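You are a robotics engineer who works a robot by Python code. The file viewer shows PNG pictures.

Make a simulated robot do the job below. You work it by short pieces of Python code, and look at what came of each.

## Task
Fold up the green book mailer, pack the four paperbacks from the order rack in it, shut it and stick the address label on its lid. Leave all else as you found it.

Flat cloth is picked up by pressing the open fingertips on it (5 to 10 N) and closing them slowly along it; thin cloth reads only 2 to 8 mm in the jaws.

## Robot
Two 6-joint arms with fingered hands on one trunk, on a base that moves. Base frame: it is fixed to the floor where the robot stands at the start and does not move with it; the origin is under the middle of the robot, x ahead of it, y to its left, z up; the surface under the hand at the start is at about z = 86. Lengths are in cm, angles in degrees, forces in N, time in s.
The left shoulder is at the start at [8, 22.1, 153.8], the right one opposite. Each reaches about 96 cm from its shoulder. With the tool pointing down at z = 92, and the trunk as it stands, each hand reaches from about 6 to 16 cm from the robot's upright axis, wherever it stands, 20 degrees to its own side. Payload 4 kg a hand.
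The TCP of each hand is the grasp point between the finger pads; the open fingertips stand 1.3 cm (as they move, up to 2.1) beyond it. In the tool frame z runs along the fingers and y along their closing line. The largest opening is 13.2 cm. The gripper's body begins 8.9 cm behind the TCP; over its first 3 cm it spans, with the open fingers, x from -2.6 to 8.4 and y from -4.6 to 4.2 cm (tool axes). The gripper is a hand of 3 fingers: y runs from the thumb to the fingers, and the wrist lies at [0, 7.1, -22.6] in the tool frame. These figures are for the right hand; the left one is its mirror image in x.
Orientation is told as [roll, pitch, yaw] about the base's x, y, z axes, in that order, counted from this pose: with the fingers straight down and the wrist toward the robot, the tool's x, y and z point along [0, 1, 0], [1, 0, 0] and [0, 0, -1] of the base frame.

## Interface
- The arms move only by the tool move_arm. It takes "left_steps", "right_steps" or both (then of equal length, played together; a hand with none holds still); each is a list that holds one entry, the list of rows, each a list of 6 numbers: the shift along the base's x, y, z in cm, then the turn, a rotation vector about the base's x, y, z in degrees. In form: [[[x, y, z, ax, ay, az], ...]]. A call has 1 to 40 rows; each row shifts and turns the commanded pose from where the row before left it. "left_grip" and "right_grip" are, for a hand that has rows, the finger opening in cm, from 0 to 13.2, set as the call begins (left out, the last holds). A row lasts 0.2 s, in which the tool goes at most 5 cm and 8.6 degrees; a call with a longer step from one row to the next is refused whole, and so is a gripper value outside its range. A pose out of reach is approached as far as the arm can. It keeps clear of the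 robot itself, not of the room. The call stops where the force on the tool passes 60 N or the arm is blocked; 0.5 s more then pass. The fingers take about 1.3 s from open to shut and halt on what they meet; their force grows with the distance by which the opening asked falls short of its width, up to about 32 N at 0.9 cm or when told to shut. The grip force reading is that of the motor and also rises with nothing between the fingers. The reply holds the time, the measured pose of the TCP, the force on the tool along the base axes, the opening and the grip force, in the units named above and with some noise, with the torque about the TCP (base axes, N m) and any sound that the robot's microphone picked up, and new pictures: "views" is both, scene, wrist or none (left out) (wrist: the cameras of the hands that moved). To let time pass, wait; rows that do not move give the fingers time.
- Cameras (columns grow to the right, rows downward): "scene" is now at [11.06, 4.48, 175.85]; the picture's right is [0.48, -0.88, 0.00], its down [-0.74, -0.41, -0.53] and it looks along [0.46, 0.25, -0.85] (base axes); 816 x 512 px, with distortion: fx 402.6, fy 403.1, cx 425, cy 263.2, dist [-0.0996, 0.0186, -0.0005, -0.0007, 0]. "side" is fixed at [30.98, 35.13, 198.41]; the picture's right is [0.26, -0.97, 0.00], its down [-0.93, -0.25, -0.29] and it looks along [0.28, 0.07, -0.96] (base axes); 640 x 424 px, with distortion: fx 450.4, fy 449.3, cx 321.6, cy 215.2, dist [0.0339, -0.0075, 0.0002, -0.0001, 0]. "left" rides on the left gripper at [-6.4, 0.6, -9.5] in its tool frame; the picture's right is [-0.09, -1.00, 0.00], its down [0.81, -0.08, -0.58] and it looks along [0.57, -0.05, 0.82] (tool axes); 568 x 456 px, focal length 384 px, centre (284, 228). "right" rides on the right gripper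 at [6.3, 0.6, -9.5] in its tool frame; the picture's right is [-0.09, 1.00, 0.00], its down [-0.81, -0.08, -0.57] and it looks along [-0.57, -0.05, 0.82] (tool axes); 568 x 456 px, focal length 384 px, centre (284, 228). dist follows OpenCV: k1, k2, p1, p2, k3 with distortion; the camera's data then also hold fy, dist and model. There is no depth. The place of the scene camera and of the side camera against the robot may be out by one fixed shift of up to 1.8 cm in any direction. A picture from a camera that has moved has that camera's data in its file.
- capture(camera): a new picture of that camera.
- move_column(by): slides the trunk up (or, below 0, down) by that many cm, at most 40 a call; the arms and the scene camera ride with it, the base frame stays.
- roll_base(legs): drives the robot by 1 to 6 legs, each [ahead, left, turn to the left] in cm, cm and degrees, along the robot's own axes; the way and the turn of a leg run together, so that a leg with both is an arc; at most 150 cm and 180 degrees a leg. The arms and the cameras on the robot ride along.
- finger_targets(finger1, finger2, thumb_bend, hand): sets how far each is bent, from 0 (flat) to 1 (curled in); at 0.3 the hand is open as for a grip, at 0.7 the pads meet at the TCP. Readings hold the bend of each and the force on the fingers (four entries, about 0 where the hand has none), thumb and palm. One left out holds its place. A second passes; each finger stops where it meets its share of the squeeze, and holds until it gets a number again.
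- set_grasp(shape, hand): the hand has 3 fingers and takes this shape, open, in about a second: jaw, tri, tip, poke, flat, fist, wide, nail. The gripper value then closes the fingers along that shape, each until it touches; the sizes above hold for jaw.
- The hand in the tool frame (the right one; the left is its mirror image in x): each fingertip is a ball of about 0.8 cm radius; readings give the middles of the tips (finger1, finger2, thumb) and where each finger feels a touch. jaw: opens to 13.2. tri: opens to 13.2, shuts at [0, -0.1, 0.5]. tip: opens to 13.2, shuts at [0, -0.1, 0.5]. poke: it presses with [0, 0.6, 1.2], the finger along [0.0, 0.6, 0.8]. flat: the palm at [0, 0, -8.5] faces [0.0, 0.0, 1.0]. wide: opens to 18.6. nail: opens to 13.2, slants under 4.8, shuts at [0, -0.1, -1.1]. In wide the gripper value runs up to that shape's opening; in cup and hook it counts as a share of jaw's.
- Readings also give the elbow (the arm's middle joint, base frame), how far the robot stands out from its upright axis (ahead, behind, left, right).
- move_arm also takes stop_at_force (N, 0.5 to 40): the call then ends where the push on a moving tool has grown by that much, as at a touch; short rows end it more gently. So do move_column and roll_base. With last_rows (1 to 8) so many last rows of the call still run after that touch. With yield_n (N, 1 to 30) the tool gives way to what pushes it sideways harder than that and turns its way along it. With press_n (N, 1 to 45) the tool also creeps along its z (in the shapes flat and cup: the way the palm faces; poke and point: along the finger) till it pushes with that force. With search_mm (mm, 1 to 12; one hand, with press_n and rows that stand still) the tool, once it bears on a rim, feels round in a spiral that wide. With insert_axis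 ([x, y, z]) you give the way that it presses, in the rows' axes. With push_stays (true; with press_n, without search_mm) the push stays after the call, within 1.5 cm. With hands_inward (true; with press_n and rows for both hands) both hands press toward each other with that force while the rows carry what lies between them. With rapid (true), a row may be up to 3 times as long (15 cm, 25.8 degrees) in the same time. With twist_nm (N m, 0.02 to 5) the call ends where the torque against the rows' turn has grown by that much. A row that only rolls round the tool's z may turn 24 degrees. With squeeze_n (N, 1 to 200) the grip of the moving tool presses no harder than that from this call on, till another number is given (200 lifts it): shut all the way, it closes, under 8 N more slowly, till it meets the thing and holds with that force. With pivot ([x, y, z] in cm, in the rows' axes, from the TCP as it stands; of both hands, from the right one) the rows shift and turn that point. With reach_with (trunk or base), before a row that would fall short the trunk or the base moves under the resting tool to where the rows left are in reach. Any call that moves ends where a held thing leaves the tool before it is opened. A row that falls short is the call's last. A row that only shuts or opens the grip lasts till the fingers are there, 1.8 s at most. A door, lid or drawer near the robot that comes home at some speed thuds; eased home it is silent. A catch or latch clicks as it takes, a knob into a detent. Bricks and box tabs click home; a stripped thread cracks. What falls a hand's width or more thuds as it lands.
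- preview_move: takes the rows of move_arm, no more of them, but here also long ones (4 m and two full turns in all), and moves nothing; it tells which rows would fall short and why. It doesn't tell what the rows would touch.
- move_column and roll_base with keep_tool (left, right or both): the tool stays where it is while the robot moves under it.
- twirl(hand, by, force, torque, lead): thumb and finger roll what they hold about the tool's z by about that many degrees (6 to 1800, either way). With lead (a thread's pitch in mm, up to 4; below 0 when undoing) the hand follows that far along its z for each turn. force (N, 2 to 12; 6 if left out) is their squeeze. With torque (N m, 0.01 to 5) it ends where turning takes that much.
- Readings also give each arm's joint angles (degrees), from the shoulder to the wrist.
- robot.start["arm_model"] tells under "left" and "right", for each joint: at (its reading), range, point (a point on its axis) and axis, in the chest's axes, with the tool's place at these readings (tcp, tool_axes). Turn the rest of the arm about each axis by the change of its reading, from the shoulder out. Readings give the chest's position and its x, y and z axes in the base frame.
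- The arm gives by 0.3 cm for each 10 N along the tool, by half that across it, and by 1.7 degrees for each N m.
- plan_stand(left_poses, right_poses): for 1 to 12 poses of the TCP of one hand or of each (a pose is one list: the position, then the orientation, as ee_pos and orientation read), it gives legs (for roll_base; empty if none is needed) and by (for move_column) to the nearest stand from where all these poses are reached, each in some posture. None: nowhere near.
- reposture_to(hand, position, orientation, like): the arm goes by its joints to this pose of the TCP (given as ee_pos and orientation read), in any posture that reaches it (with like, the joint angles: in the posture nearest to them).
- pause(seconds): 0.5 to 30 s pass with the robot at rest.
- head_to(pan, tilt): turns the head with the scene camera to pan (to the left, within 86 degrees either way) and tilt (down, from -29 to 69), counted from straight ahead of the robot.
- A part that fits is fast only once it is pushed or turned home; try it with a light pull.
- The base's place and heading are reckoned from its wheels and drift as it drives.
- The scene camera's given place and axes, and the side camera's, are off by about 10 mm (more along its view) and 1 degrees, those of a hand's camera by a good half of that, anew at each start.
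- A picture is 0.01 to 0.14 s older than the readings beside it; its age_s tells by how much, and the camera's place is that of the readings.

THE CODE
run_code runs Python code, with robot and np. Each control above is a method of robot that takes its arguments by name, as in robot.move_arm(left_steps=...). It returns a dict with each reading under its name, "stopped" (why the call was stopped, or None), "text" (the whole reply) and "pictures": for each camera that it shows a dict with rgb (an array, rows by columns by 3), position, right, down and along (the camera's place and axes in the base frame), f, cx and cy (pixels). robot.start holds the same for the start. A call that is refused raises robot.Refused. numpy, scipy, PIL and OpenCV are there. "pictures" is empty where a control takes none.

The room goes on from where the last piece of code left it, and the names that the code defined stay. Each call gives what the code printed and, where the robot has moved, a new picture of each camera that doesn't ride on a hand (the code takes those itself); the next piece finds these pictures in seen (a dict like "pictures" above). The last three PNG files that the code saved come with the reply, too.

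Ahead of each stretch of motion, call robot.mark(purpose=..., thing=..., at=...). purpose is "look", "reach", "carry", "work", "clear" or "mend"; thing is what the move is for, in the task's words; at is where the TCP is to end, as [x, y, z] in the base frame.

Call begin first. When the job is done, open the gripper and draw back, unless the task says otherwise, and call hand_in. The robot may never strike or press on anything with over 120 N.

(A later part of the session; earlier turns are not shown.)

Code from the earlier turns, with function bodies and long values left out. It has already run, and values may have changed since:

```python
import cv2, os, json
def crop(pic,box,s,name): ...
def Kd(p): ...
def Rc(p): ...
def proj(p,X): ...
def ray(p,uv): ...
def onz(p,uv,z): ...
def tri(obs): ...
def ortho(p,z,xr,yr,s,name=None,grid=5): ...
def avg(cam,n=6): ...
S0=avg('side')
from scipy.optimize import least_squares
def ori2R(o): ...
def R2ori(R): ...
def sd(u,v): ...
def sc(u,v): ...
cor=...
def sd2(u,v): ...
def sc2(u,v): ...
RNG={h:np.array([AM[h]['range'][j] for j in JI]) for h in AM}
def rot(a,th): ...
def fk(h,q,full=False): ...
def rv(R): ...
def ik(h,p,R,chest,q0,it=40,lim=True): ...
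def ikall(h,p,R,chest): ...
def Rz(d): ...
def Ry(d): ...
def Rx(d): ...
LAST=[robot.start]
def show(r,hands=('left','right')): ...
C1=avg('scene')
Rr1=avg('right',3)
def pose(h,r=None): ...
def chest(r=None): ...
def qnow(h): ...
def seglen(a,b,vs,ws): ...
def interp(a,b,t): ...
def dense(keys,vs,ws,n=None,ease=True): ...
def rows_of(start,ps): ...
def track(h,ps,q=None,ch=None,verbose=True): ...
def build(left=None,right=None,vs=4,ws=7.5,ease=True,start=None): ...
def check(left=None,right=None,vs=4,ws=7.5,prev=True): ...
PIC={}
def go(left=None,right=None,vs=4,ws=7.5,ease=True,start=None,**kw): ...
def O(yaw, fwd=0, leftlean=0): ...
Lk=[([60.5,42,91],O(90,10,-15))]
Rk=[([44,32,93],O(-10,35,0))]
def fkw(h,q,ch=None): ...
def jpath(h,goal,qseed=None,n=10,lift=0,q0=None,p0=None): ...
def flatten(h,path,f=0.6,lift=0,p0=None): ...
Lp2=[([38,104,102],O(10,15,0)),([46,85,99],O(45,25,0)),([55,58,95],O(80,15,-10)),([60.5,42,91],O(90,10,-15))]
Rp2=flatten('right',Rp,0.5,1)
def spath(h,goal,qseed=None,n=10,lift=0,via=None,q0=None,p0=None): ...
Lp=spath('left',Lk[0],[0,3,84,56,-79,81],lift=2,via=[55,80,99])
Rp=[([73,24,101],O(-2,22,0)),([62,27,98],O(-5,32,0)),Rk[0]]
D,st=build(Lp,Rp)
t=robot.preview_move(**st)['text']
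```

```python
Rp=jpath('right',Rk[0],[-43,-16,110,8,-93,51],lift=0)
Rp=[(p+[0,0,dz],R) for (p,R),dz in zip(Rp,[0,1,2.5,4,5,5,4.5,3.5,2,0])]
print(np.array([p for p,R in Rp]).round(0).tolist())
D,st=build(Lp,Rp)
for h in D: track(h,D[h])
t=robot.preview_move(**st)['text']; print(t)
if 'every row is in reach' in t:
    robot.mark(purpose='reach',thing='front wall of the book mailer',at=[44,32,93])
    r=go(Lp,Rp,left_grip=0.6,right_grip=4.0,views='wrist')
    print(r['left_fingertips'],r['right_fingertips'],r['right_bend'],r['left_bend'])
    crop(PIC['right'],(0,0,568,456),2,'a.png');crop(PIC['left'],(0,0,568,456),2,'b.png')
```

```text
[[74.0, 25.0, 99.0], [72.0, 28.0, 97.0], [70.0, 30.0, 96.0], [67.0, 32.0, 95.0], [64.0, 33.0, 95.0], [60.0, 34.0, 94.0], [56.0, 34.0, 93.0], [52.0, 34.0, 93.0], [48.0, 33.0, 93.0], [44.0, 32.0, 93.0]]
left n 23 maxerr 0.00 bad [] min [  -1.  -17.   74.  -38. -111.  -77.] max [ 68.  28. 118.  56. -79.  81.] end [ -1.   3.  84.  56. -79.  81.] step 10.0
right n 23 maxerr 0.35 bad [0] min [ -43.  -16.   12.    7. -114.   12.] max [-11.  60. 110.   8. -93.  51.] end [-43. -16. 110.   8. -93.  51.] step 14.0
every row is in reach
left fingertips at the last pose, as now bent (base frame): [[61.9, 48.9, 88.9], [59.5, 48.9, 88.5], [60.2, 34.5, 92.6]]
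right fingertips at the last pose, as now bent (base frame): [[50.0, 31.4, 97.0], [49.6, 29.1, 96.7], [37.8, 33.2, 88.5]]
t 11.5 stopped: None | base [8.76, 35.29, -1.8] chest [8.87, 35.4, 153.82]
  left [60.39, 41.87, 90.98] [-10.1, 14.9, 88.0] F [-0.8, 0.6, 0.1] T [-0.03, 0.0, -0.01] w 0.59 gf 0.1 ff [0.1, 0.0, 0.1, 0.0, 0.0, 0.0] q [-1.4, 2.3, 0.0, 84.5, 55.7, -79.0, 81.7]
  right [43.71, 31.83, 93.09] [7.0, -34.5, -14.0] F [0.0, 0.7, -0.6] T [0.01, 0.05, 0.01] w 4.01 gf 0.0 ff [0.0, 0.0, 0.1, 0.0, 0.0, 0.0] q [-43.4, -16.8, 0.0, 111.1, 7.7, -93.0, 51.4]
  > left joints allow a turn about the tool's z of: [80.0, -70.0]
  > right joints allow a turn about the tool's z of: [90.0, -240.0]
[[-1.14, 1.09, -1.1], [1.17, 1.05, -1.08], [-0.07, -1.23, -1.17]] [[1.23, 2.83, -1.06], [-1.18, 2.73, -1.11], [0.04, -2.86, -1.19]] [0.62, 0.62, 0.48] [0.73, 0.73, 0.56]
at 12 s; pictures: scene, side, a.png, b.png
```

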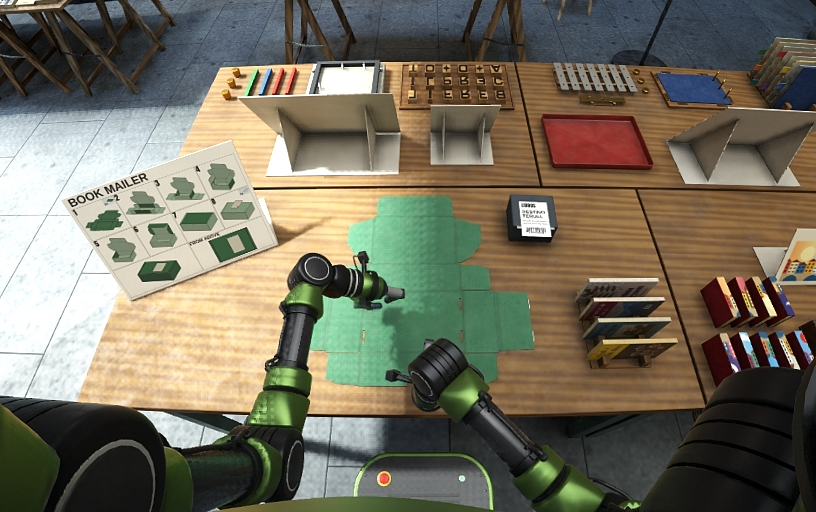

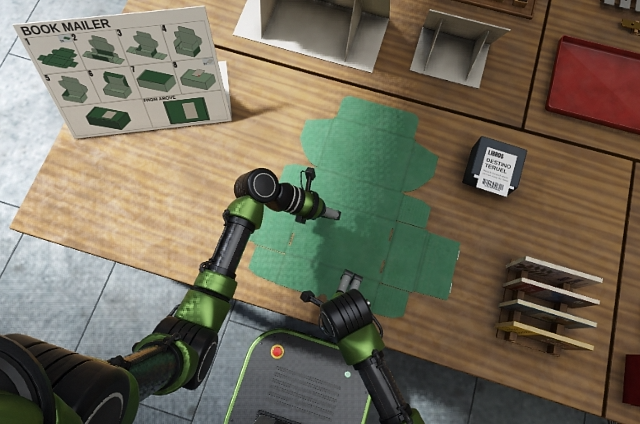

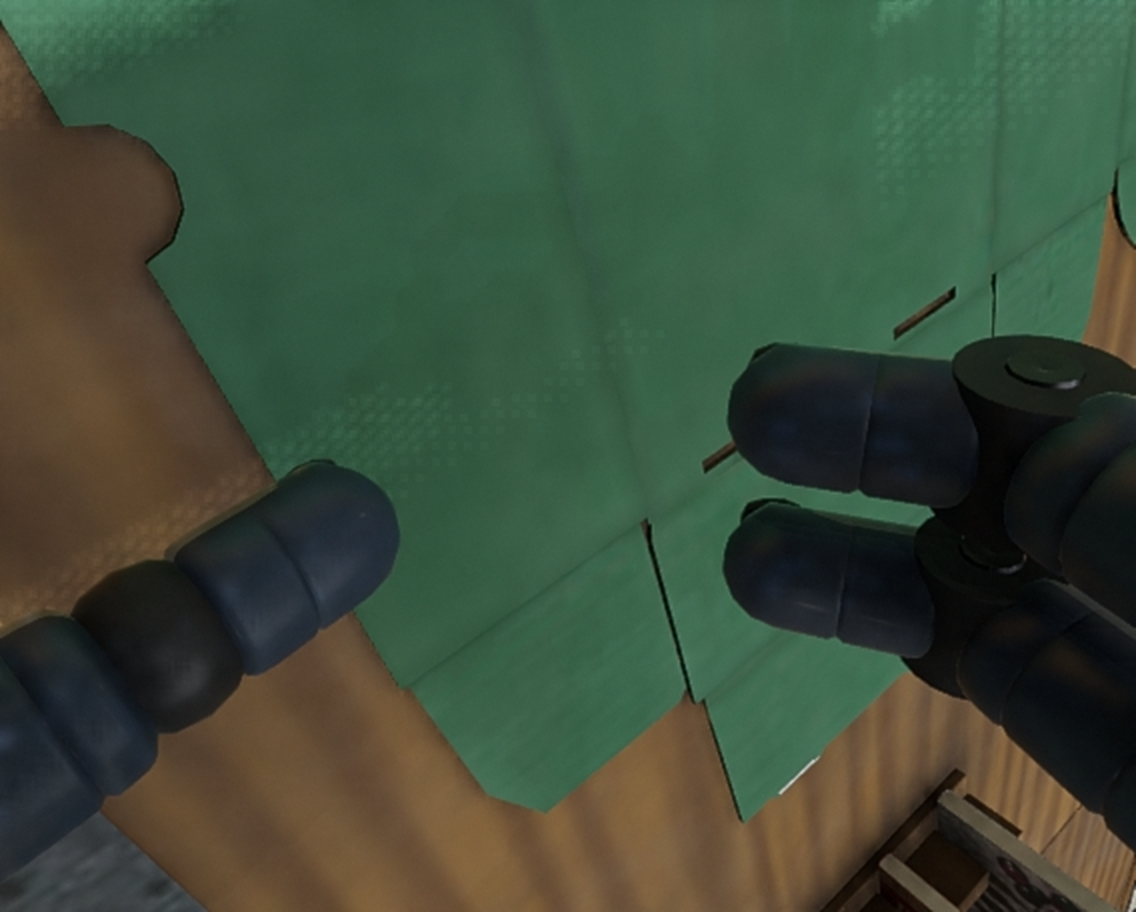

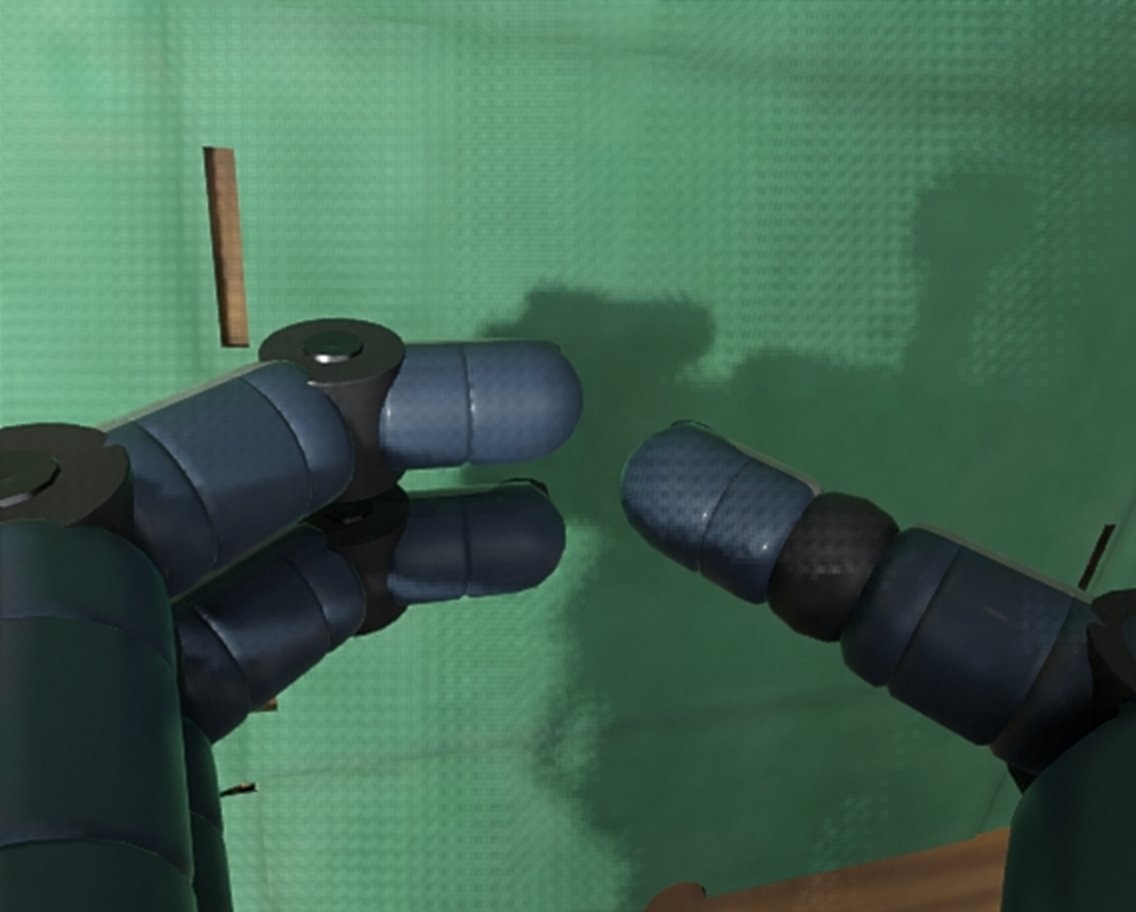

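```python
def totool(pic,h,r=None):
    p,R=pose(h,r); q=dict(pic); q['position']=R.T@(np.array(pic['position'])-p)
    for k in ('right','down','along'): q[k]=R.T@np.array(pic[k])
    return q
def onplane(p,uv,n,d):
    r_=ray(p,uv); o=np.array(p['position']); n=np.array(n,float); return o+r_*((d-o@n)/(r_@n))[:,None]
Rr=avg('right',4); Ll=avg('left',4); C2=avg('scene'); S2=avg('side')
tr=totool(Rr,'right'); tl=totool(Ll,'left')
print(tr['position'],tr['along'])
print('pred tips R',proj(tr,LAST[0]['right_fingertips'])*2); print('pred tips L',proj(tl,LAST[0]['left_fingertips'])*2)
print('thumb',onplane(tr,np.array([(335,525),(160,645),(20,735),(315,462)])/2,(1,0,0),0))
print('f1',onplane(tr,np.array([(795,415),(1000,445),(765,347)])/2,(1,0,0),1.2),onplane(tr,np.array([(1045,365)])/2,(1,0,0),2.15))
print('f2',onplane(tr,np.array([(780,565),(950,595),(765,505)])/2,(1,0,0),-1.2))
print('L thumb',onplane(tl,np.array([(685,487),(835,565),(1120,720),(688,424)])/2,(1,0,0),0))
print('L f1',onplane(tl,np.array([(520,402),(350,425),(70,540)])/2,(1,0,0),-1.2),onplane(tl,np.array([(332,347),(20,470)])/2,(1,0,0),-2.15))
crop(Rr,(100,200,240,320),8,'a.png');crop(Rr,(340,150,500,330),6,'b.png')
for z in (85,86): print(z,onz(Rr,np.array([(148,262),(65,125),(403,685),(646,520),(742,820)])/2,z))
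```

```text
[ 6.24  0.64 -9.41] [-0.57 -0.05  0.82]
pred tips R [[781.08 384.38]
 [763.74 533.98]
 [354.76 499.31]]
pred tips L [[489.25 412.86]
 [486.81 544.79]
 [653.14 493.64]]
thumb [[ 0.   -3.03 -1.66]
 [ 0.   -4.55 -3.57]
 [ 0.   -5.52 -4.66]
 [ 0.   -3.71 -0.15]]
f1 [[ 1.2   2.84 -1.73]
 [ 1.2   4.79 -2.62]
 [ 1.2   2.85  0.01]] [[ 2.15  5.01 -2.63]]
f2 [[-1.2   2.82 -1.73]
 [-1.2   4.78 -2.48]
 [-1.2   2.89 -0.45]]
L thumb [[ 0.   -1.73 -0.87]
 [ 0.   -3.51 -2.31]
 [ 0.   -6.02 -4.49]
 [ 0.   -2.    0.84]]
L f1 [[-1.2   0.7  -0.87]
 [-1.2   2.74 -1.72]
 [-1.2   4.86 -4.06]] [[-2.15  2.92 -1.53]
 [-2.15  4.94 -4.23]]
85 [[40.43 34.89 85.  ]
 [40.52 37.42 85.  ]
 [39.93 22.1  85.  ]
 [48.94 21.55 85.  ]
 [48.92  2.31 85.  ]]
86 [[40.39 35.07 86.  ]
 [40.48 37.45 86.  ]
 [39.93 23.04 86.  ]
 [48.4  22.53 86.  ]
 [48.38  4.44 86.  ]]
at 12 s; pictures: a.png, b.png
```

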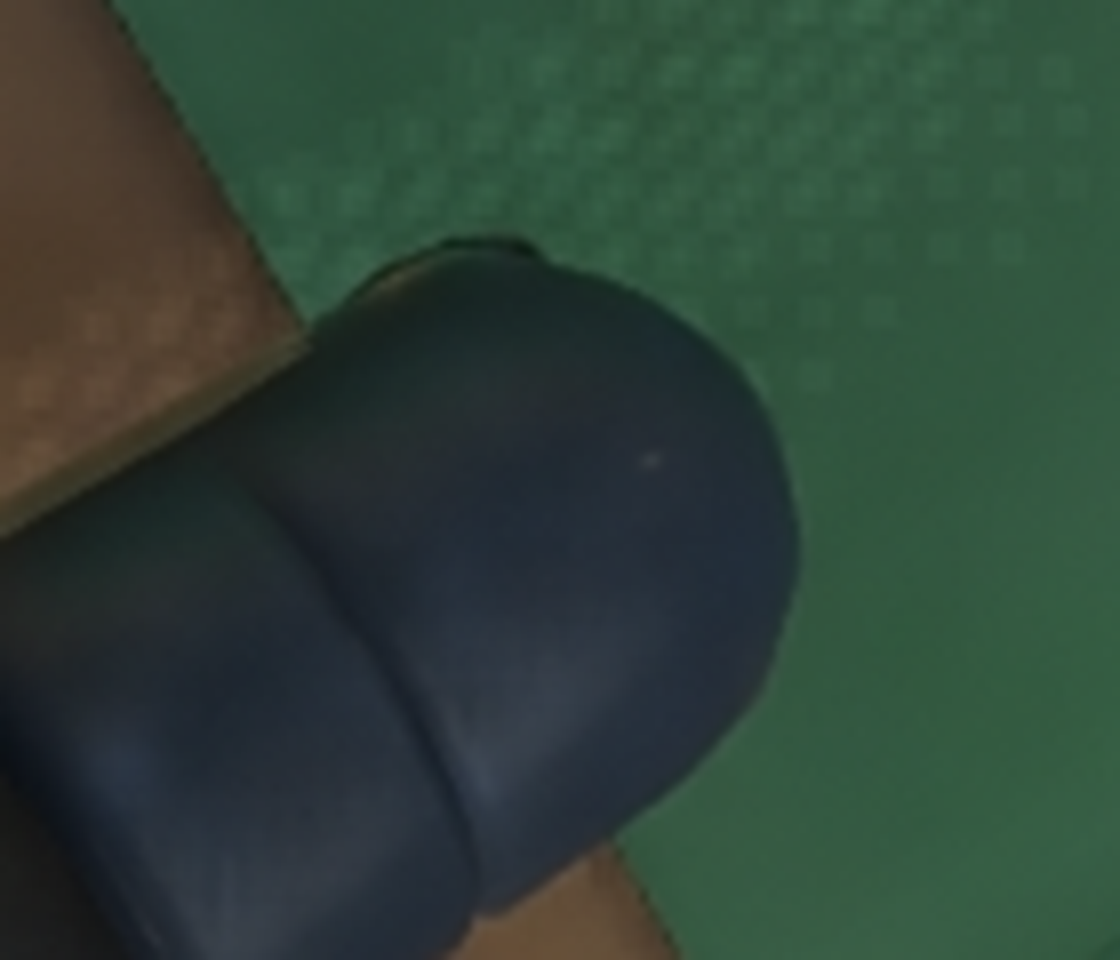

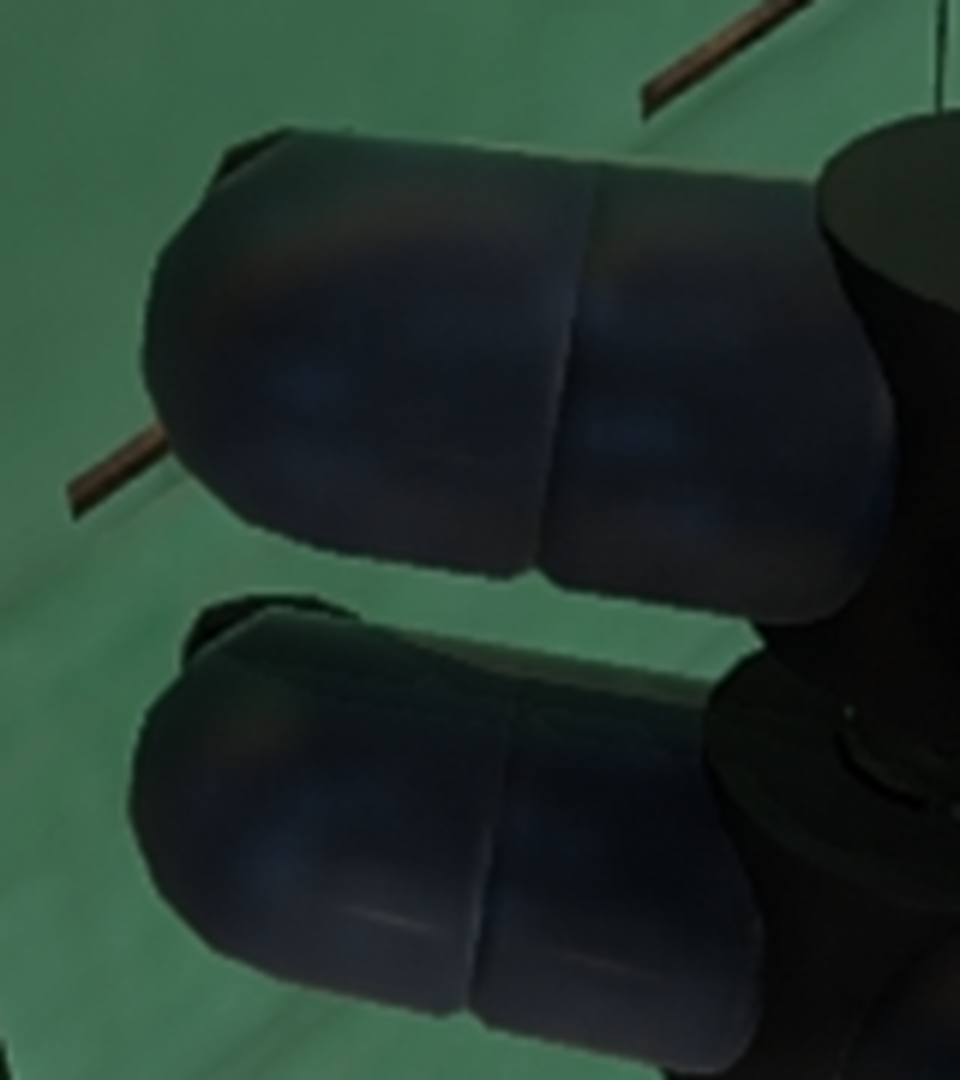

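```python
OBS={'Rr':(Rr,pose('right')),'Ll':(Ll,pose('left'))}
tipsR=np.array(LAST[0]['right_fingertips']);tipsL=np.array(LAST[0]['left_fingertips'])
robot.mark(purpose='reach',thing='base of the book mailer',at=[56.5,42.5,85.5])
RL=O(90,10,-15)
r=go(left=[([56.8,42.5,88],RL),([56.8,42.5,83.5],RL)],vs=0.6,ease=False,stop_at_force=4,views='wrist')
print(r['left_fingertips'],r['text'][-600:])
p,R=pose('left'); print(np.array(r['left_fingertips'])@R.T+p)
crop(PIC['left'],(0,0,568,456),2,'a.png')
```

```text
t 14.9 stopped: stopped in row 13 (left hand): the force on the tool changed by as much as was asked; the commanded pose now lies on the row's line, as far along as the tool got | base [8.76, 35.29, -1.8] chest [8.92, 35.37, 153.81]
  left [56.9, 42.57, 86.72] [-9.9, 14.6, 88.0] F [-1.0, -0.4, 1.9] T [0.05, 0.0, 0.03] w 0.59 gf 0.0 ff [0.0, 1.8, 0.1, 0.1, 0.0, 0.0] q [-0.8, -1.5, 0.0, 81.3, 56.7, -75.8, 75.6]
  > left joints allow a turn about the tool's z of: [270.0, -70.0]
  > stopped in row 13 (left hand): the force on the tool changed by as much as was asked; the commanded pose now lies on the row's line, as far along as the tool got
[[-1.14, 1.09, -1.1], [1.24, 1.04, -1.09], [-0.07, -1.23, -1.17]] 9]]
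right_joint angles: [-43.2, -16.9, 0.0, 111.1, 7.8, -93.1, 51.2]
right_elbow: [10.05, 8.36, 116.98]
left joints allow a turn about the tool's z of: [270.0, -70.0]
trunk travel left (down, up): [-79.1, 4.9]
robot x, y, heading: [8.76, 35.29, -1.8]
stands out: [54.6, 29.0, 29.4, 34.2]
chest position: [8.92, 35.37, 153.81]
chest axes: [[0.9992, -0.0395, -0.0016], [0.0395, 0.9992, 0.0], [0.0016, 0.0, 1.0]]
head pan, tilt: [-0.1, 58.0]
stopped in row 13 (left hand): the force on the tool changed by as much as was asked; the commanded pose now lies on the row's line, as far along as the tool got
[[57.88 43.91 87.68]
 [55.53 43.84 87.29]
 [56.74 41.68 88.16]]
at 15 s; pictures: scene, side, a.png
```

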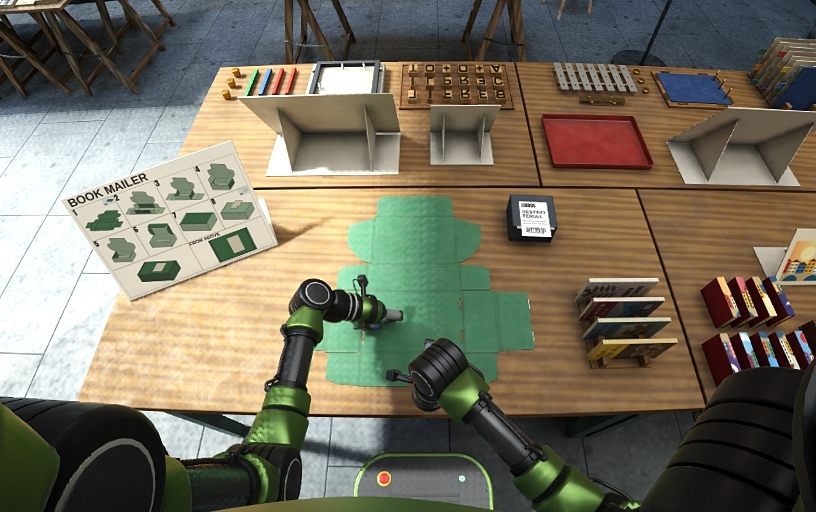

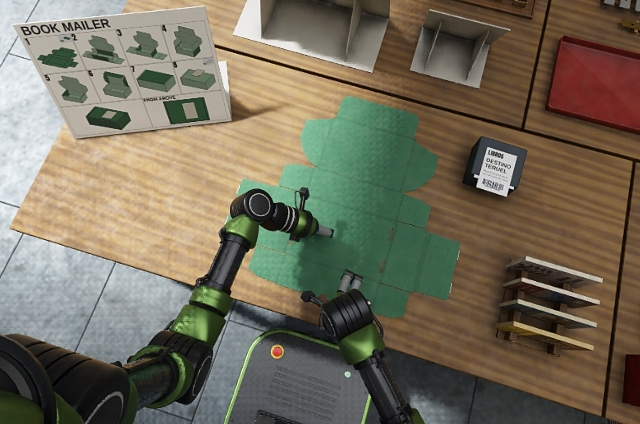

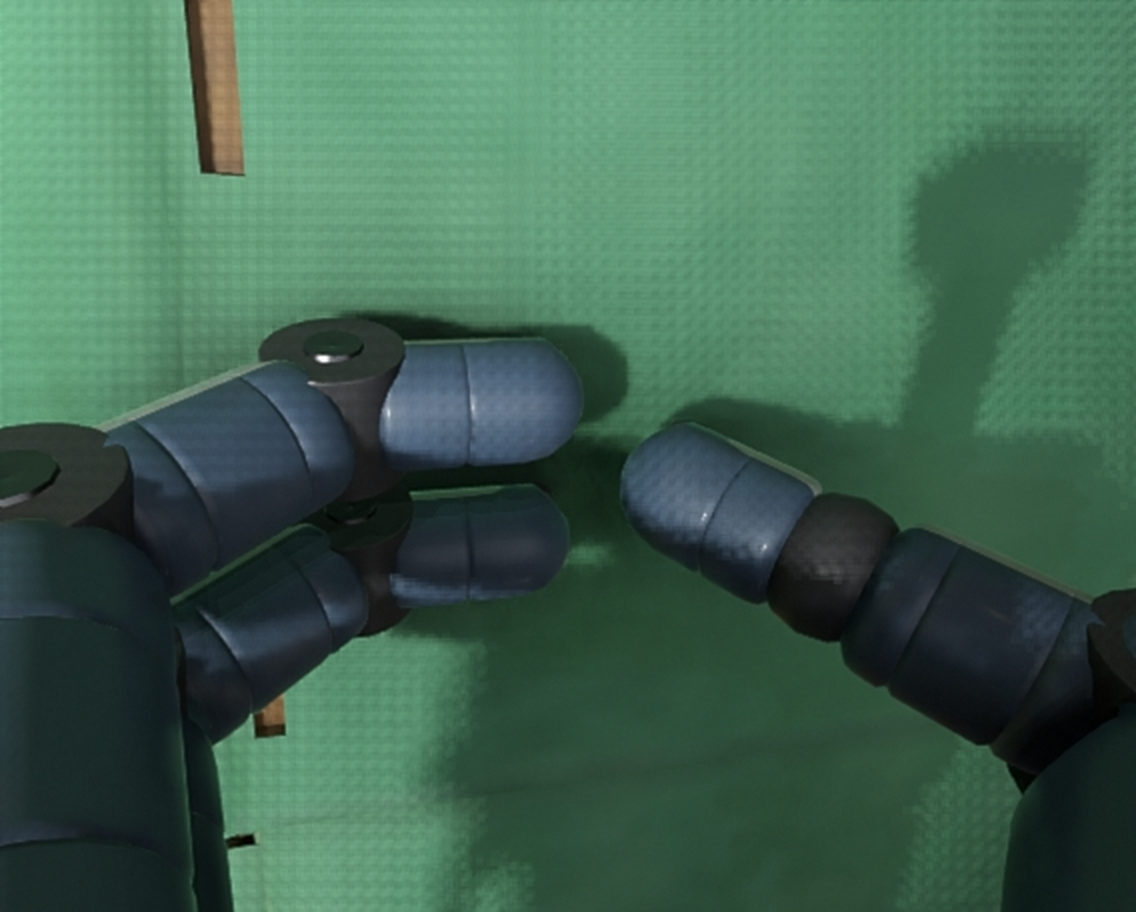

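```python
Ll2=avg('left',4); OBS['Ll2']=(Ll2,pose('left'))
a=np.vstack([Ll['rgb'][155:310,200:420],Ll2['rgb'][155:310,200:420]]); crop(a,(0,0,220,310),4,'a.png')
print([k for k in r if 'touch' in k or 'left' in k]); print(r['text'][:900])
def o2px(p,c,rw,xr,yr,s,z=86): return proj(p,[xr[1]-rw/s,yr[1]-c/s,z])[0]
c1={'bFL':(394,739),'bFR':(762,755),'bBL':(405,494),'bBR':(769,509),'Rin_far':(1016,530),'Rin_near':(1006,752),'Lin_far':(157,497),'Lin_near':(151,718),'notch':(571,848),'wingR':(874,203),'wingL':(324,186),'lidR':(764,384),'lidL':(412,374),'sBR':(759,567),'sFR':(754,695),'sBL':(408,554),'sFL':(403,680),'tuckR':(765,151),'tuckL':(437,142)}
s0o={'sBR':(596,554),'sFR':(591,685),'sBL':(235,540),'sFL':(229,672)}
obs=[]
for k,v in c1.items(): obs.append(('scene',C1,None,k,o2px(C1,*v,(35,102),(0,75),15)))
for k,(a_,b_) in cor.items(): obs.append(('side',S0,None,k,np.array(sd(*a_))))
for k,v in s0o.items(): obs.append(('side',S0,None,k,o2px(S0,*v,(30,100),(-25,65),15)))
rr1pose=(np.array([74.97,22.55,103.21]),ori2R([-0.1,0.2,-2.3]))
for k,v in {'sBR':(130,181),'bBR':(258,184),'Rin_far':(362,570),'wingR':(888,308),'lidR':(506,130),'tuckR':(1032,78)}.items(): obs.append(('right',Rr1,rr1pose,k,np.array(v)/2-0.25))
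for k,v in {'bFR':(646,520),'Rin_near':(742,820),'bBR':(994,275),'sBR':(925,312),'notch':(179,186)}.items(): obs.append(('right',Rr,OBS['Rr'][1],k,np.array(v)/2-0.25))
for k,v in {'sBL':(226,247),'bFL':(255,788),'bFR':(1111,526),'notch':(680,885)}.items(): obs.append(('left',Ll,OBS['Ll'][1],k,np.array(v)/2-0.25))
for k,v in {'bFL':(255,840)}.items(): obs.append(('left',Ll2,OBS['Ll2'][1],k,np.array(v)/2-0.25))
tipobs=[('right',Rr,OBS['Rr'][1],tipsR,np.array([(793,413),(781,562),(340,523)])/2),('left',Ll,OBS['Ll'][1],tipsL,np.array([(519,402),(511,543),(682,487)])/2)]
def corr(p,c):
    # c: shift (3) and rotation (3, deg) in the camera's own axes
    q=dict(p); M=Rc(p); q['position']=np.array(p['position'])+M.T@c[:3]
    M2=cv2.Rodrigues(np.radians(np.array(c[3:],float)))[0]@M
    q['right'],q['down'],q['along']=M2; return q
names=sorted({o[3] for o in obs}); cams=['scene','side','left','right']
def unpack(x): return {c:x[6*i:6*i+6] for i,c in enumerate(cams)},x[24],{n:x[25+2*i:27+2*i] for i,n in enumerate(names)}
def res(x):
    cc,z,pt=unpack(x); e=[]
    for c,p,_,k,uv in obs: e+=list((proj(corr(p,cc[c]),[*pt[k],z])[0]-uv)/(0.6 if c in('scene','side') else 2.0))
    for c,p,(tp,tR),tips,uv in tipobs: e+=list(((proj(corr(p,cc[c]),tips@tR.T+tp)-uv)/2).ravel())
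    for c in cams:
        e+=list(cc[c]/(np.array([1.5,1.5,2,1,1,1]) if c in('scene','side') else np.array([.45,.45,.7,.55,.55,.55])))
    e.append((z-86.45)/0.08); return np.array(e)
x0=np.r_[np.zeros(24),86.45,np.concatenate([onz(C1,[o[4] for o in obs if o[3]==n and o[0]=='scene'][0],86.4)[0][:2] for n in names])]
sol=least_squares(res,x0,loss='soft_l1'); CC,ZB,PT=unpack(sol.x)
print(CC,ZB); print({k:v.round(2).tolist() for k,v in PT.items()}); print(np.abs(res(sol.x)).round(1))
```

```text
['left_ee_pos', 'left_orientation', 'left_contact_force', 'left_wrist_torque', 'left_width', 'left_finger_force', 'left_shape', 'left_bend', 'left_finger forces', 'left_fingertips', 'left_touch', 'left_joint angles', 'left_elbow', "left joints allow a turn about the tool's z of", 'trunk travel left (down, up)', 'stopped in row 13 (left hand)']
clock: 14.9
left_ee_pos: [56.9, 42.57, 86.72]
left_orientation: [-9.9, 14.6, 88.0]
left_contact_force: [-1.0, -0.4, 1.9]
left_wrist_torque: [0.05, 0.0, 0.03]
left_width: 0.59
left_finger_force: 0.0
left_shape: nail
left_bend: [0.73, 0.73, 0.56]
left_finger forces: [0.0, 1.8, 0.1, 0.1, 0.0, 0.0]
left_fingertips: [[-1.14, 1.09, -1.1], [1.24, 1.04, -1.09], [-0.07, -1.23, -1.17]]
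left_touch: [-, [1.29, 3.45, -0.77], -]
left_joint angles: [-0.8, -1.5, 0.0, 81.3, 56.7, -75.8, 75.6]
left_elbow: [20.15, 56.93, 116.22]
right_ee_pos: [43.76, 31.71, 93.05]
right_orientation: [6.9, -34.4, -13.9]
right_contact_force: [0.5, -0.4, 0.2]
right_wrist_torque: [0.0, 0.0, -0.03]
right_width: 4.01
right_finger_force: 0.1
right_shape: nail
right_bend: [0.62, 0.62, 0.48]
right_finger forces: [0.0, 0.1, 0.0, 0.0, 0.1, 0.0]
right_fingertips: [[1.23, 2.83, -1.06], [-1.18, 2.73, -1.11], [0.04, -2.86, -1.19]]
right_
{'scene': array([ 1.22,  0.83, -4.07,  0.7 ,  0.03, -0.01]), 'side': array([ 0.42,  1.26, -0.48,  0.41, -0.61,  0.17]), 'left': array([-0.34, -0.03,  0.38,  0.83,  0.26, -0.02]), 'right': array([-0.11, -0.37,  0.72,  0.26, -0.76, -0.05])} 86.46798818528235
{'Lin_far': [65.93, 64.19], 'Lin_near': [50.88, 64.62], 'Rin_far': [63.65, 5.62], 'Rin_near': [48.56, 6.19], 'bBL': [66.09, 47.33], 'bBR': [65.11, 22.59], 'bFL': [49.48, 48.01], 'bFR': [48.47, 22.98], 'lidL': [74.32, 46.57], 'lidR': [73.22, 22.88], 'notch': [41.93, 35.97], 'sBL': [62.16, 47.07], 'sBR': [61.16, 23.18], 'sFL': [53.46, 47.46], 'sFR': [52.54, 23.47], 'tuckL': [89.83, 45.18], 'tuckR': [89.16, 22.69], 'wingL': [87.04, 52.77], 'wingR': [85.73, 15.48]}
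[ 0.3  0.   0.4  0.5  0.3  0.1  0.7  0.2  0.2  0.   0.6  0.2  0.   0.1  0.2  0.2  0.1  0.9  0.6  0.   0.1  0.6  0.1  1.7  1.4  0.6  0.1  0.1  0.   0.5  0.1
  0.7  0.2  0.3  0.6  0.3  0.7  0.1  0.   0.1  0.1  0.3  0.1  0.2  0.3  0.3  0.1  0.7  0.7  0.6  0.3  0.   0.3  0.5  2.3  0.2  3.1  1.4  0.1  0.5  0.2  0.2
  0.7  0.6  0.6  0.   0.3  0.7  0.5  0.8  0.2  0.4  0.1  0.   0.3  0.2  1.1  0.   0.5  0.1  0.2  0.4  0.2  0.3  0.3  2.6  0.3  0.5  1.2  1.4  0.2  1.1  0.7
  0.   0.4  0.   0.   1.2  0.1  0.3  0.9  0.2  9.7 35.7  1.5  0.3  0.6  0.2  1.1  1.5  1.4  0.3  0.7  1.4  0.6  0.1  0.1  1.1  0.7  0.2  0.8  0.6  2.   0.7
  0.   0.   0.3  0.8  0.2  0.4  0.6  0.2  0.7  0.1  0.5  1.5  0.5  0.   0.3  0.8  1.   0.5  1.4  0.1  0.2]
at 15 s; pictures: a.png
```

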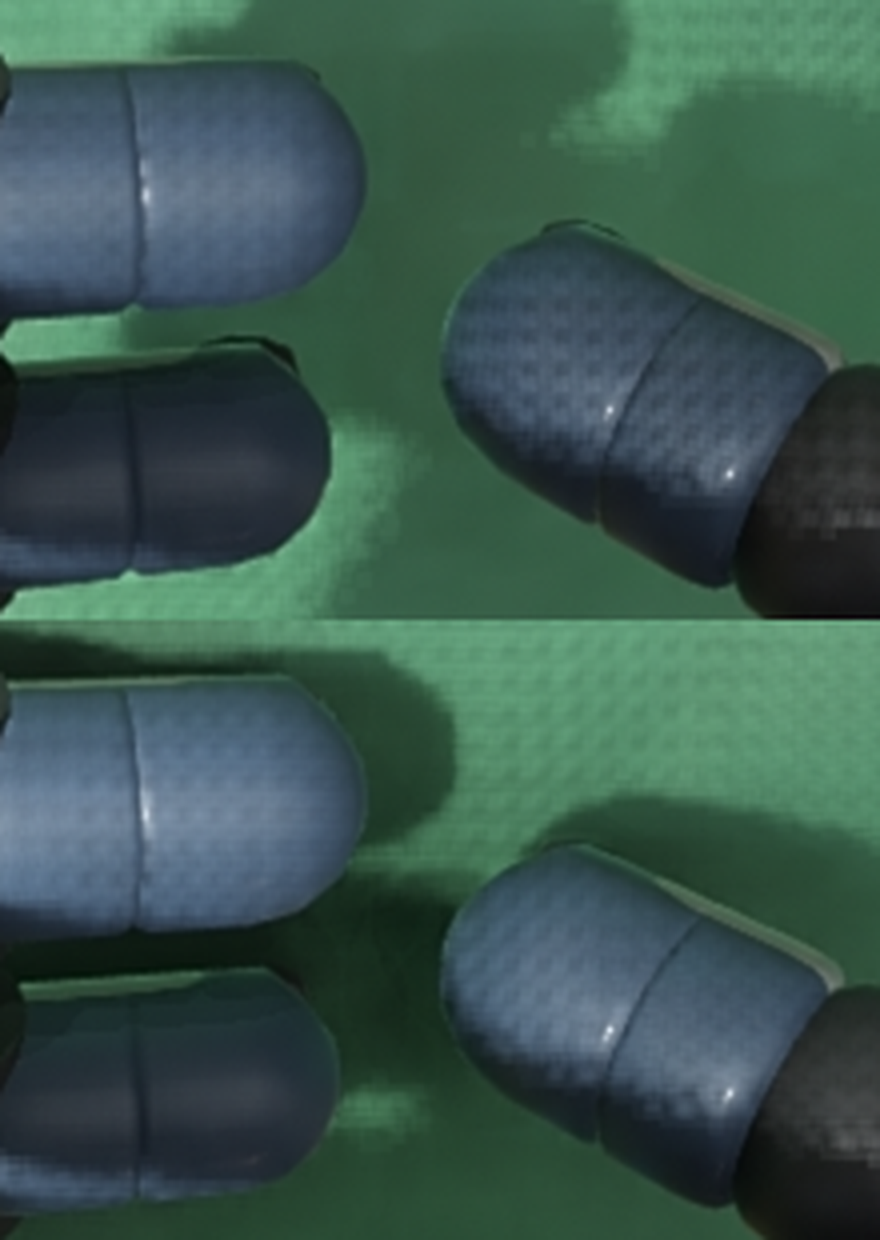

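```python
obs=[o for o in obs if not(o[0]=='left' and o[3]=='bFR')]
def res(x):
    cc,z,pt=unpack(x); e=[]
    for c,p,_,k,uv in obs: e+=list((proj(corr(p,cc[c]),[*pt[k],z])[0]-uv)/(0.6 if c in('scene','side') else 2.0))
    for c,p,(tp,tR),tips,uv in tipobs: e+=list(((proj(corr(p,cc[c]),tips@tR.T+tp)-uv)/2).ravel())
    for c in cams:
        e+=list(cc[c]/(np.array([1.5,1.5,2.5,1,1,1]) if c in('scene','side') else np.array([.45,.45,.7,.55,.55,.55])))
    e.append((z-86.38)/0.05); return np.array(e)
sol=least_squares(res,sol.x,loss='soft_l1'); CC,ZB,PT=unpack(sol.x)
print(CC,ZB); print({k:v.round(2).tolist() for k,v in PT.items()}); print(np.abs(res(sol.x)).max())
def cam(c,n=3): return corr(avg(c,n),CC[c])
Rr2=avg('right',4); Ll3=avg('left',4)
a=np.vstack([Rr['rgb'][155:310,120:430],Rr2['rgb'][155:310,120:430]]); crop(a,(0,0,310,310),4,'a.png')
crop(Ll3,(200,155,420,310),4,'c.png')
ortho(corr(Rr2,CC['right']),86.38,(36,56),(15,42),45,'b.png',grid=1)
```

```text
{'scene': array([ 1.32,  1.3 , -3.96,  0.52,  0.08, -0.19]), 'side': array([ 0.37,  1.83, -0.29,  0.17, -0.61,  0.01]), 'left': array([-0.4 ,  0.04,  0.25,  0.42, -0.07,  0.24]), 'right': array([-0.05, -0.35,  0.74,  0.19, -0.36, -0.08])} 86.39771265938393
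{'Lin_far': [65.93, 64.19], 'Lin_near': [50.88, 64.64], 'Rin_far': [63.45, 5.69], 'Rin_near': [48.39, 6.33], 'bBL': [66.03, 47.33], 'bBR': [64.96, 22.63], 'bFL': [49.39, 48.01], 'bFR': [48.27, 23.16], 'lidL': [74.26, 46.56], 'lidR': [73.11, 22.89], 'notch': [41.91, 35.97], 'sBL': [62.16, 47.12], 'sBR': [61.01, 23.23], 'sFL': [53.39, 47.49], 'sFR': [52.41, 23.55], 'tuckL': [89.8, 45.14], 'tuckR': [89.05, 22.66], 'wingL': [87.02, 52.73], 'wingR': [85.58, 15.47]}
2.9918902634500455
at 15 s; pictures: a.png, c.png, b.png
```

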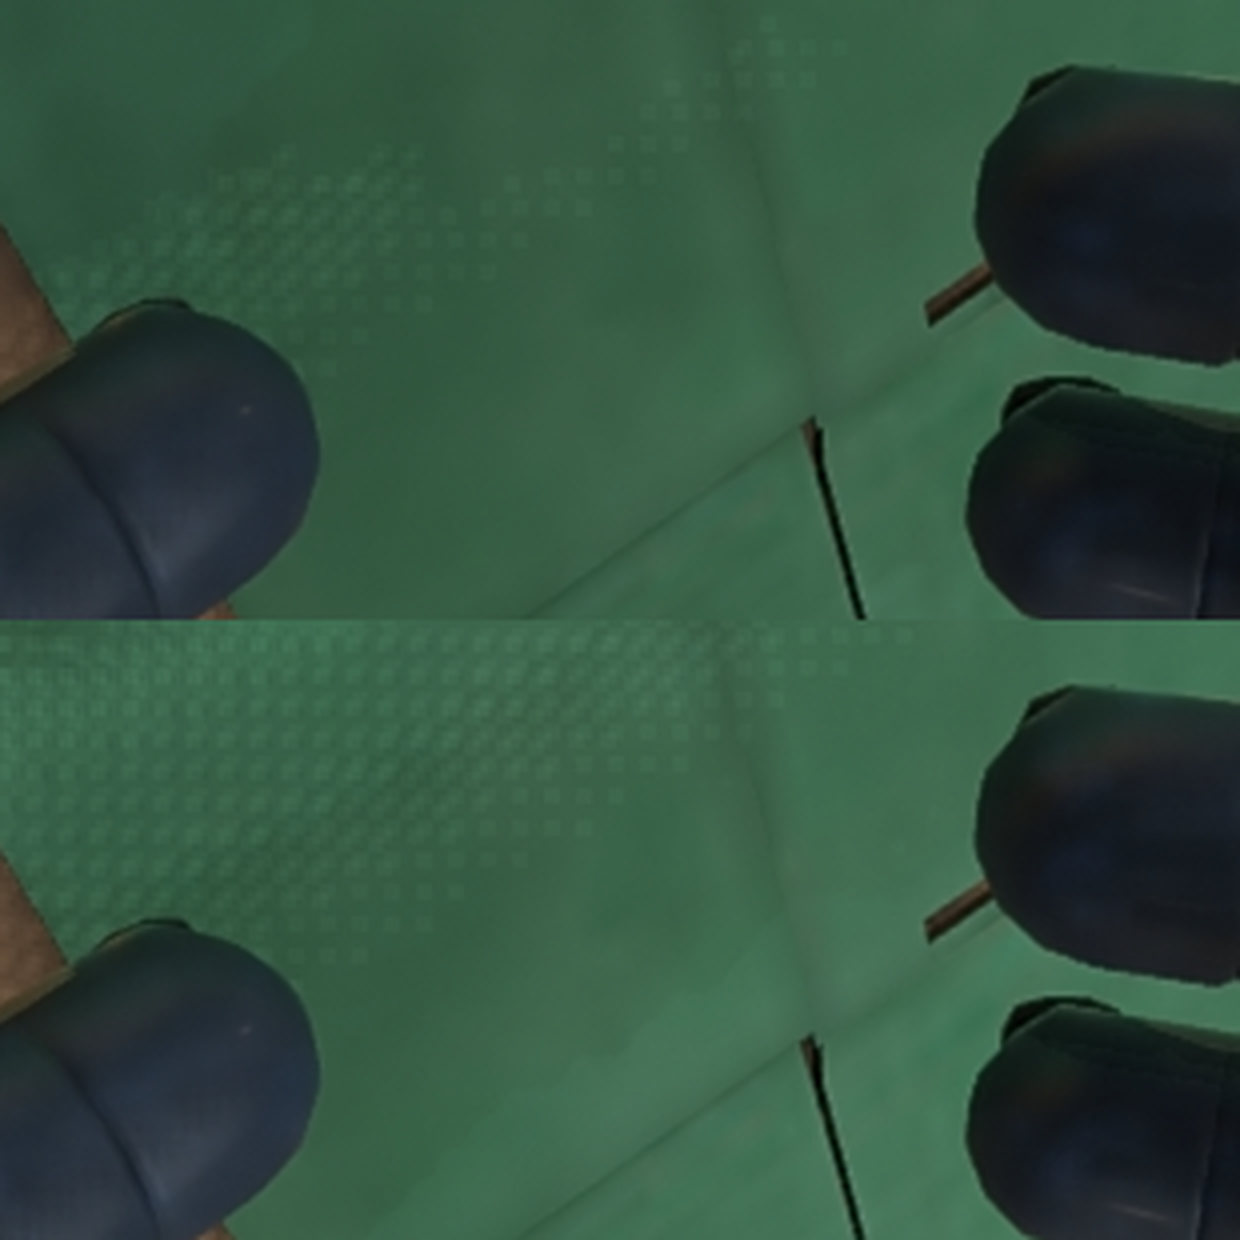

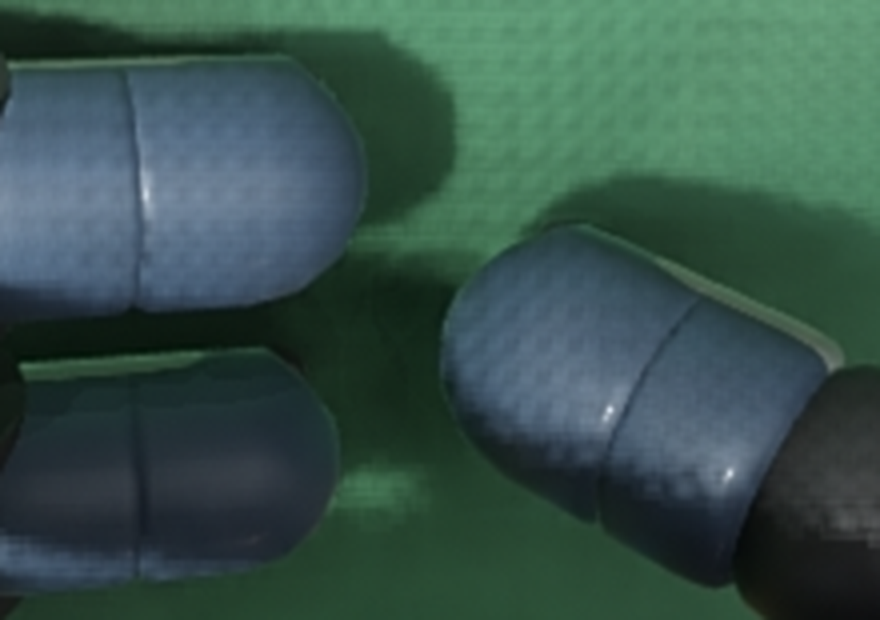

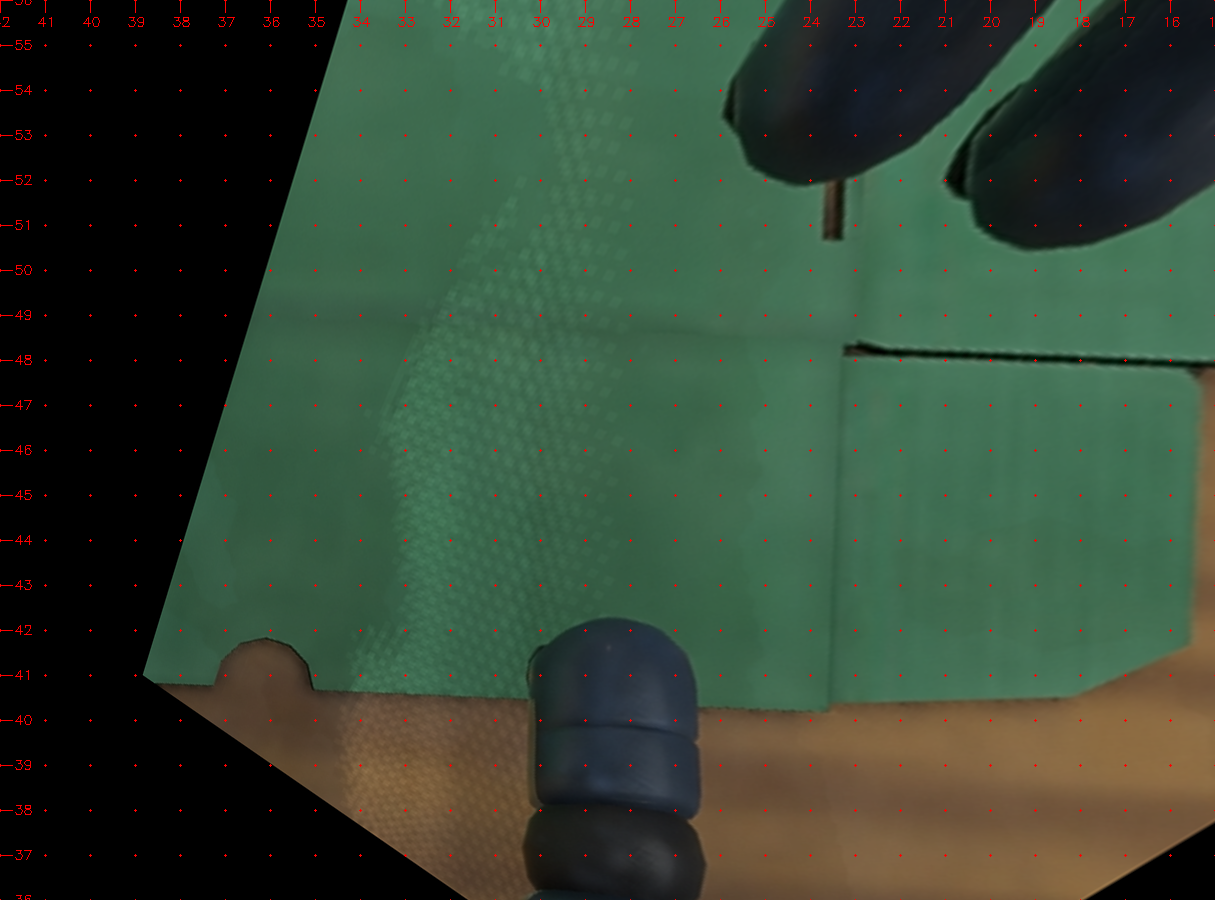

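```python
YAW=-2.4; BC=np.array([57.16,35.28,86.38])
def B(u,v,w=0): return BC+Rz(YAW)@np.array([u,v,w],float)
def toB(p): return (np.array(p)-BC)@Rz(YAW)
def tips(h,r=None):
    r=r or LAST[0]; p,R=pose(h,r); return np.array(r[h+'_fingertips'])@R.T+p
def at(pt,R,off): return (np.array(pt,float)-R@np.array(off,float),R)
def info(h):
    print('  tips(B)',toB(tips(h)).round(2).tolist(),'touch',LAST[0].get(h+'_touch'))
trc=totool(corr(Rr,CC['right']),'right',None)
print('thumb',onplane(trc,np.array([(340,523),(160,645),(20,735)])/2,(1,0,0),0),'f1',onplane(trc,np.array([(793,413)])/2,(1,0,0),1.2),onplane(trc,np.array([(1045,365)])/2,(1,0,0),2.15))
robot.mark(purpose='work',thing='hold the base of the book mailer down',at=pose('left')[0].tolist())
r=robot.move_arm(left_steps=[[[0,0,0,0,0,0]]*3],press_n=10,push_stays=True,insert_axis=[0,0,-1]); show(r); info('left')
TH=np.array(LAST[0]['right_fingertips'][2]); RS=O(-8,25,0)
robot.mark(purpose='reach',thing='edge of the front wall',at=at(B(-18,-6,0.7),RS,TH)[0].tolist())
r=go(right=[at(B(-18,-6,1.8),RS,TH)],vs=2,ws=5)
r=go(right=[at(B(-18,-6,0.0),RS,TH)],vs=0.3,ease=False,stop_at_force=2.5,views='wrist'); info('right')
crop(PIC['right'],(0,100,340,400),3.5,'a.png')
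```

```text
thumb [[ 0.   -2.99 -0.95]
 [ 0.   -4.57 -2.85]
 [ 0.   -5.55 -3.93]] f1 [[ 1.2   2.76 -1.05]] [[ 2.15  4.91 -2.  ]]
t 15.7 stopped: None | base [8.76, 35.29, -1.8] chest [8.86, 35.24, 153.8]
  left [56.9, 42.64, 86.55] [-10.1, 14.6, 88.0] F [0.1, 0.9, 9.7] T [0.33, 0.1, 0.05] w 0.6 gf 0.2 ff [0.0, 9.3, 0.0, 0.0, 0.1, 0.0] q [-0.8, -1.4, 0.0, 81.0, 56.6, -75.5, 75.3]
  right [43.74, 31.72, 93.12] [7.0, -34.5, -14.0] F [-0.6, 1.1, -0.2] T [-0.01, -0.02, -0.01] w 4.01 gf 0.1 ff [0.0, 0.0, 0.0, 0.0, 0.0, 0.0] q [-43.2, -16.9, 0.0, 111.0, 7.7, -93.1, 51.2]
  > left joints allow a turn about the tool's z of: [270.0, -70.0]
  tips(B) [[0.35, 8.73, 1.14], [-1.99, 8.55, 0.87], [-0.7, 6.44, 1.61]] touch [None, [1.29, 3.31, -0.8], None]
t 17.1 stopped: None | base [8.76, 35.29, -1.8] chest [8.87, 35.21, 153.79]
  right [41.84, 29.49, 88.25] [3.8, -24.7, -11.2] F [-0.4, -0.2, -0.8] T [-0.01, 0.01, 0.0] w 4.01 gf 0.1 ff [0.1, 0.1, 0.0, 0.1, 0.0, 0.0] q [-37.0, -15.5, 0.0, 103.4, 13.0, -96.4, 44.5]
  > right joints allow a turn about the tool's z of: [100.0, -230.0]
t 18.9 stopped: stopped in row 6 (right hand): the force on the tool changed by as much as was asked; the commanded pose now lies on the row's line, as far along as the tool got | base [8.76, 35.29, -1.8] chest [8.86, 35.21, 153.79]
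  right [41.87, 29.56, 87.08] [3.7, -24.7, -11.3] F [-1.0, -0.2, 1.0] T [-0.01, 0.06, -0.01] w 3.99 gf 0.0 ff [0.1, 0.1, 0.0, 0.1, 1.6, 0.1] q [-36.9, -15.1, 0.0, 101.2, 13.0, -94.8, 44.0]
  > right joints allow a turn about the tool's z of: [100.0, -230.0]
  > stopped in row 6 (right hand): the force on the tool changed by as much as was asked; the commanded pose now lies on the row's line, as far along as the tool got
  tips(B) [[-12.79, -5.53, 2.92], [-13.21, -7.91, 2.78], [-18.1, -5.91, 0.59]] touch [None, None, [-0.5, -2.86, -0.13]]
at 19 s; pictures: scene, side, a.png
```

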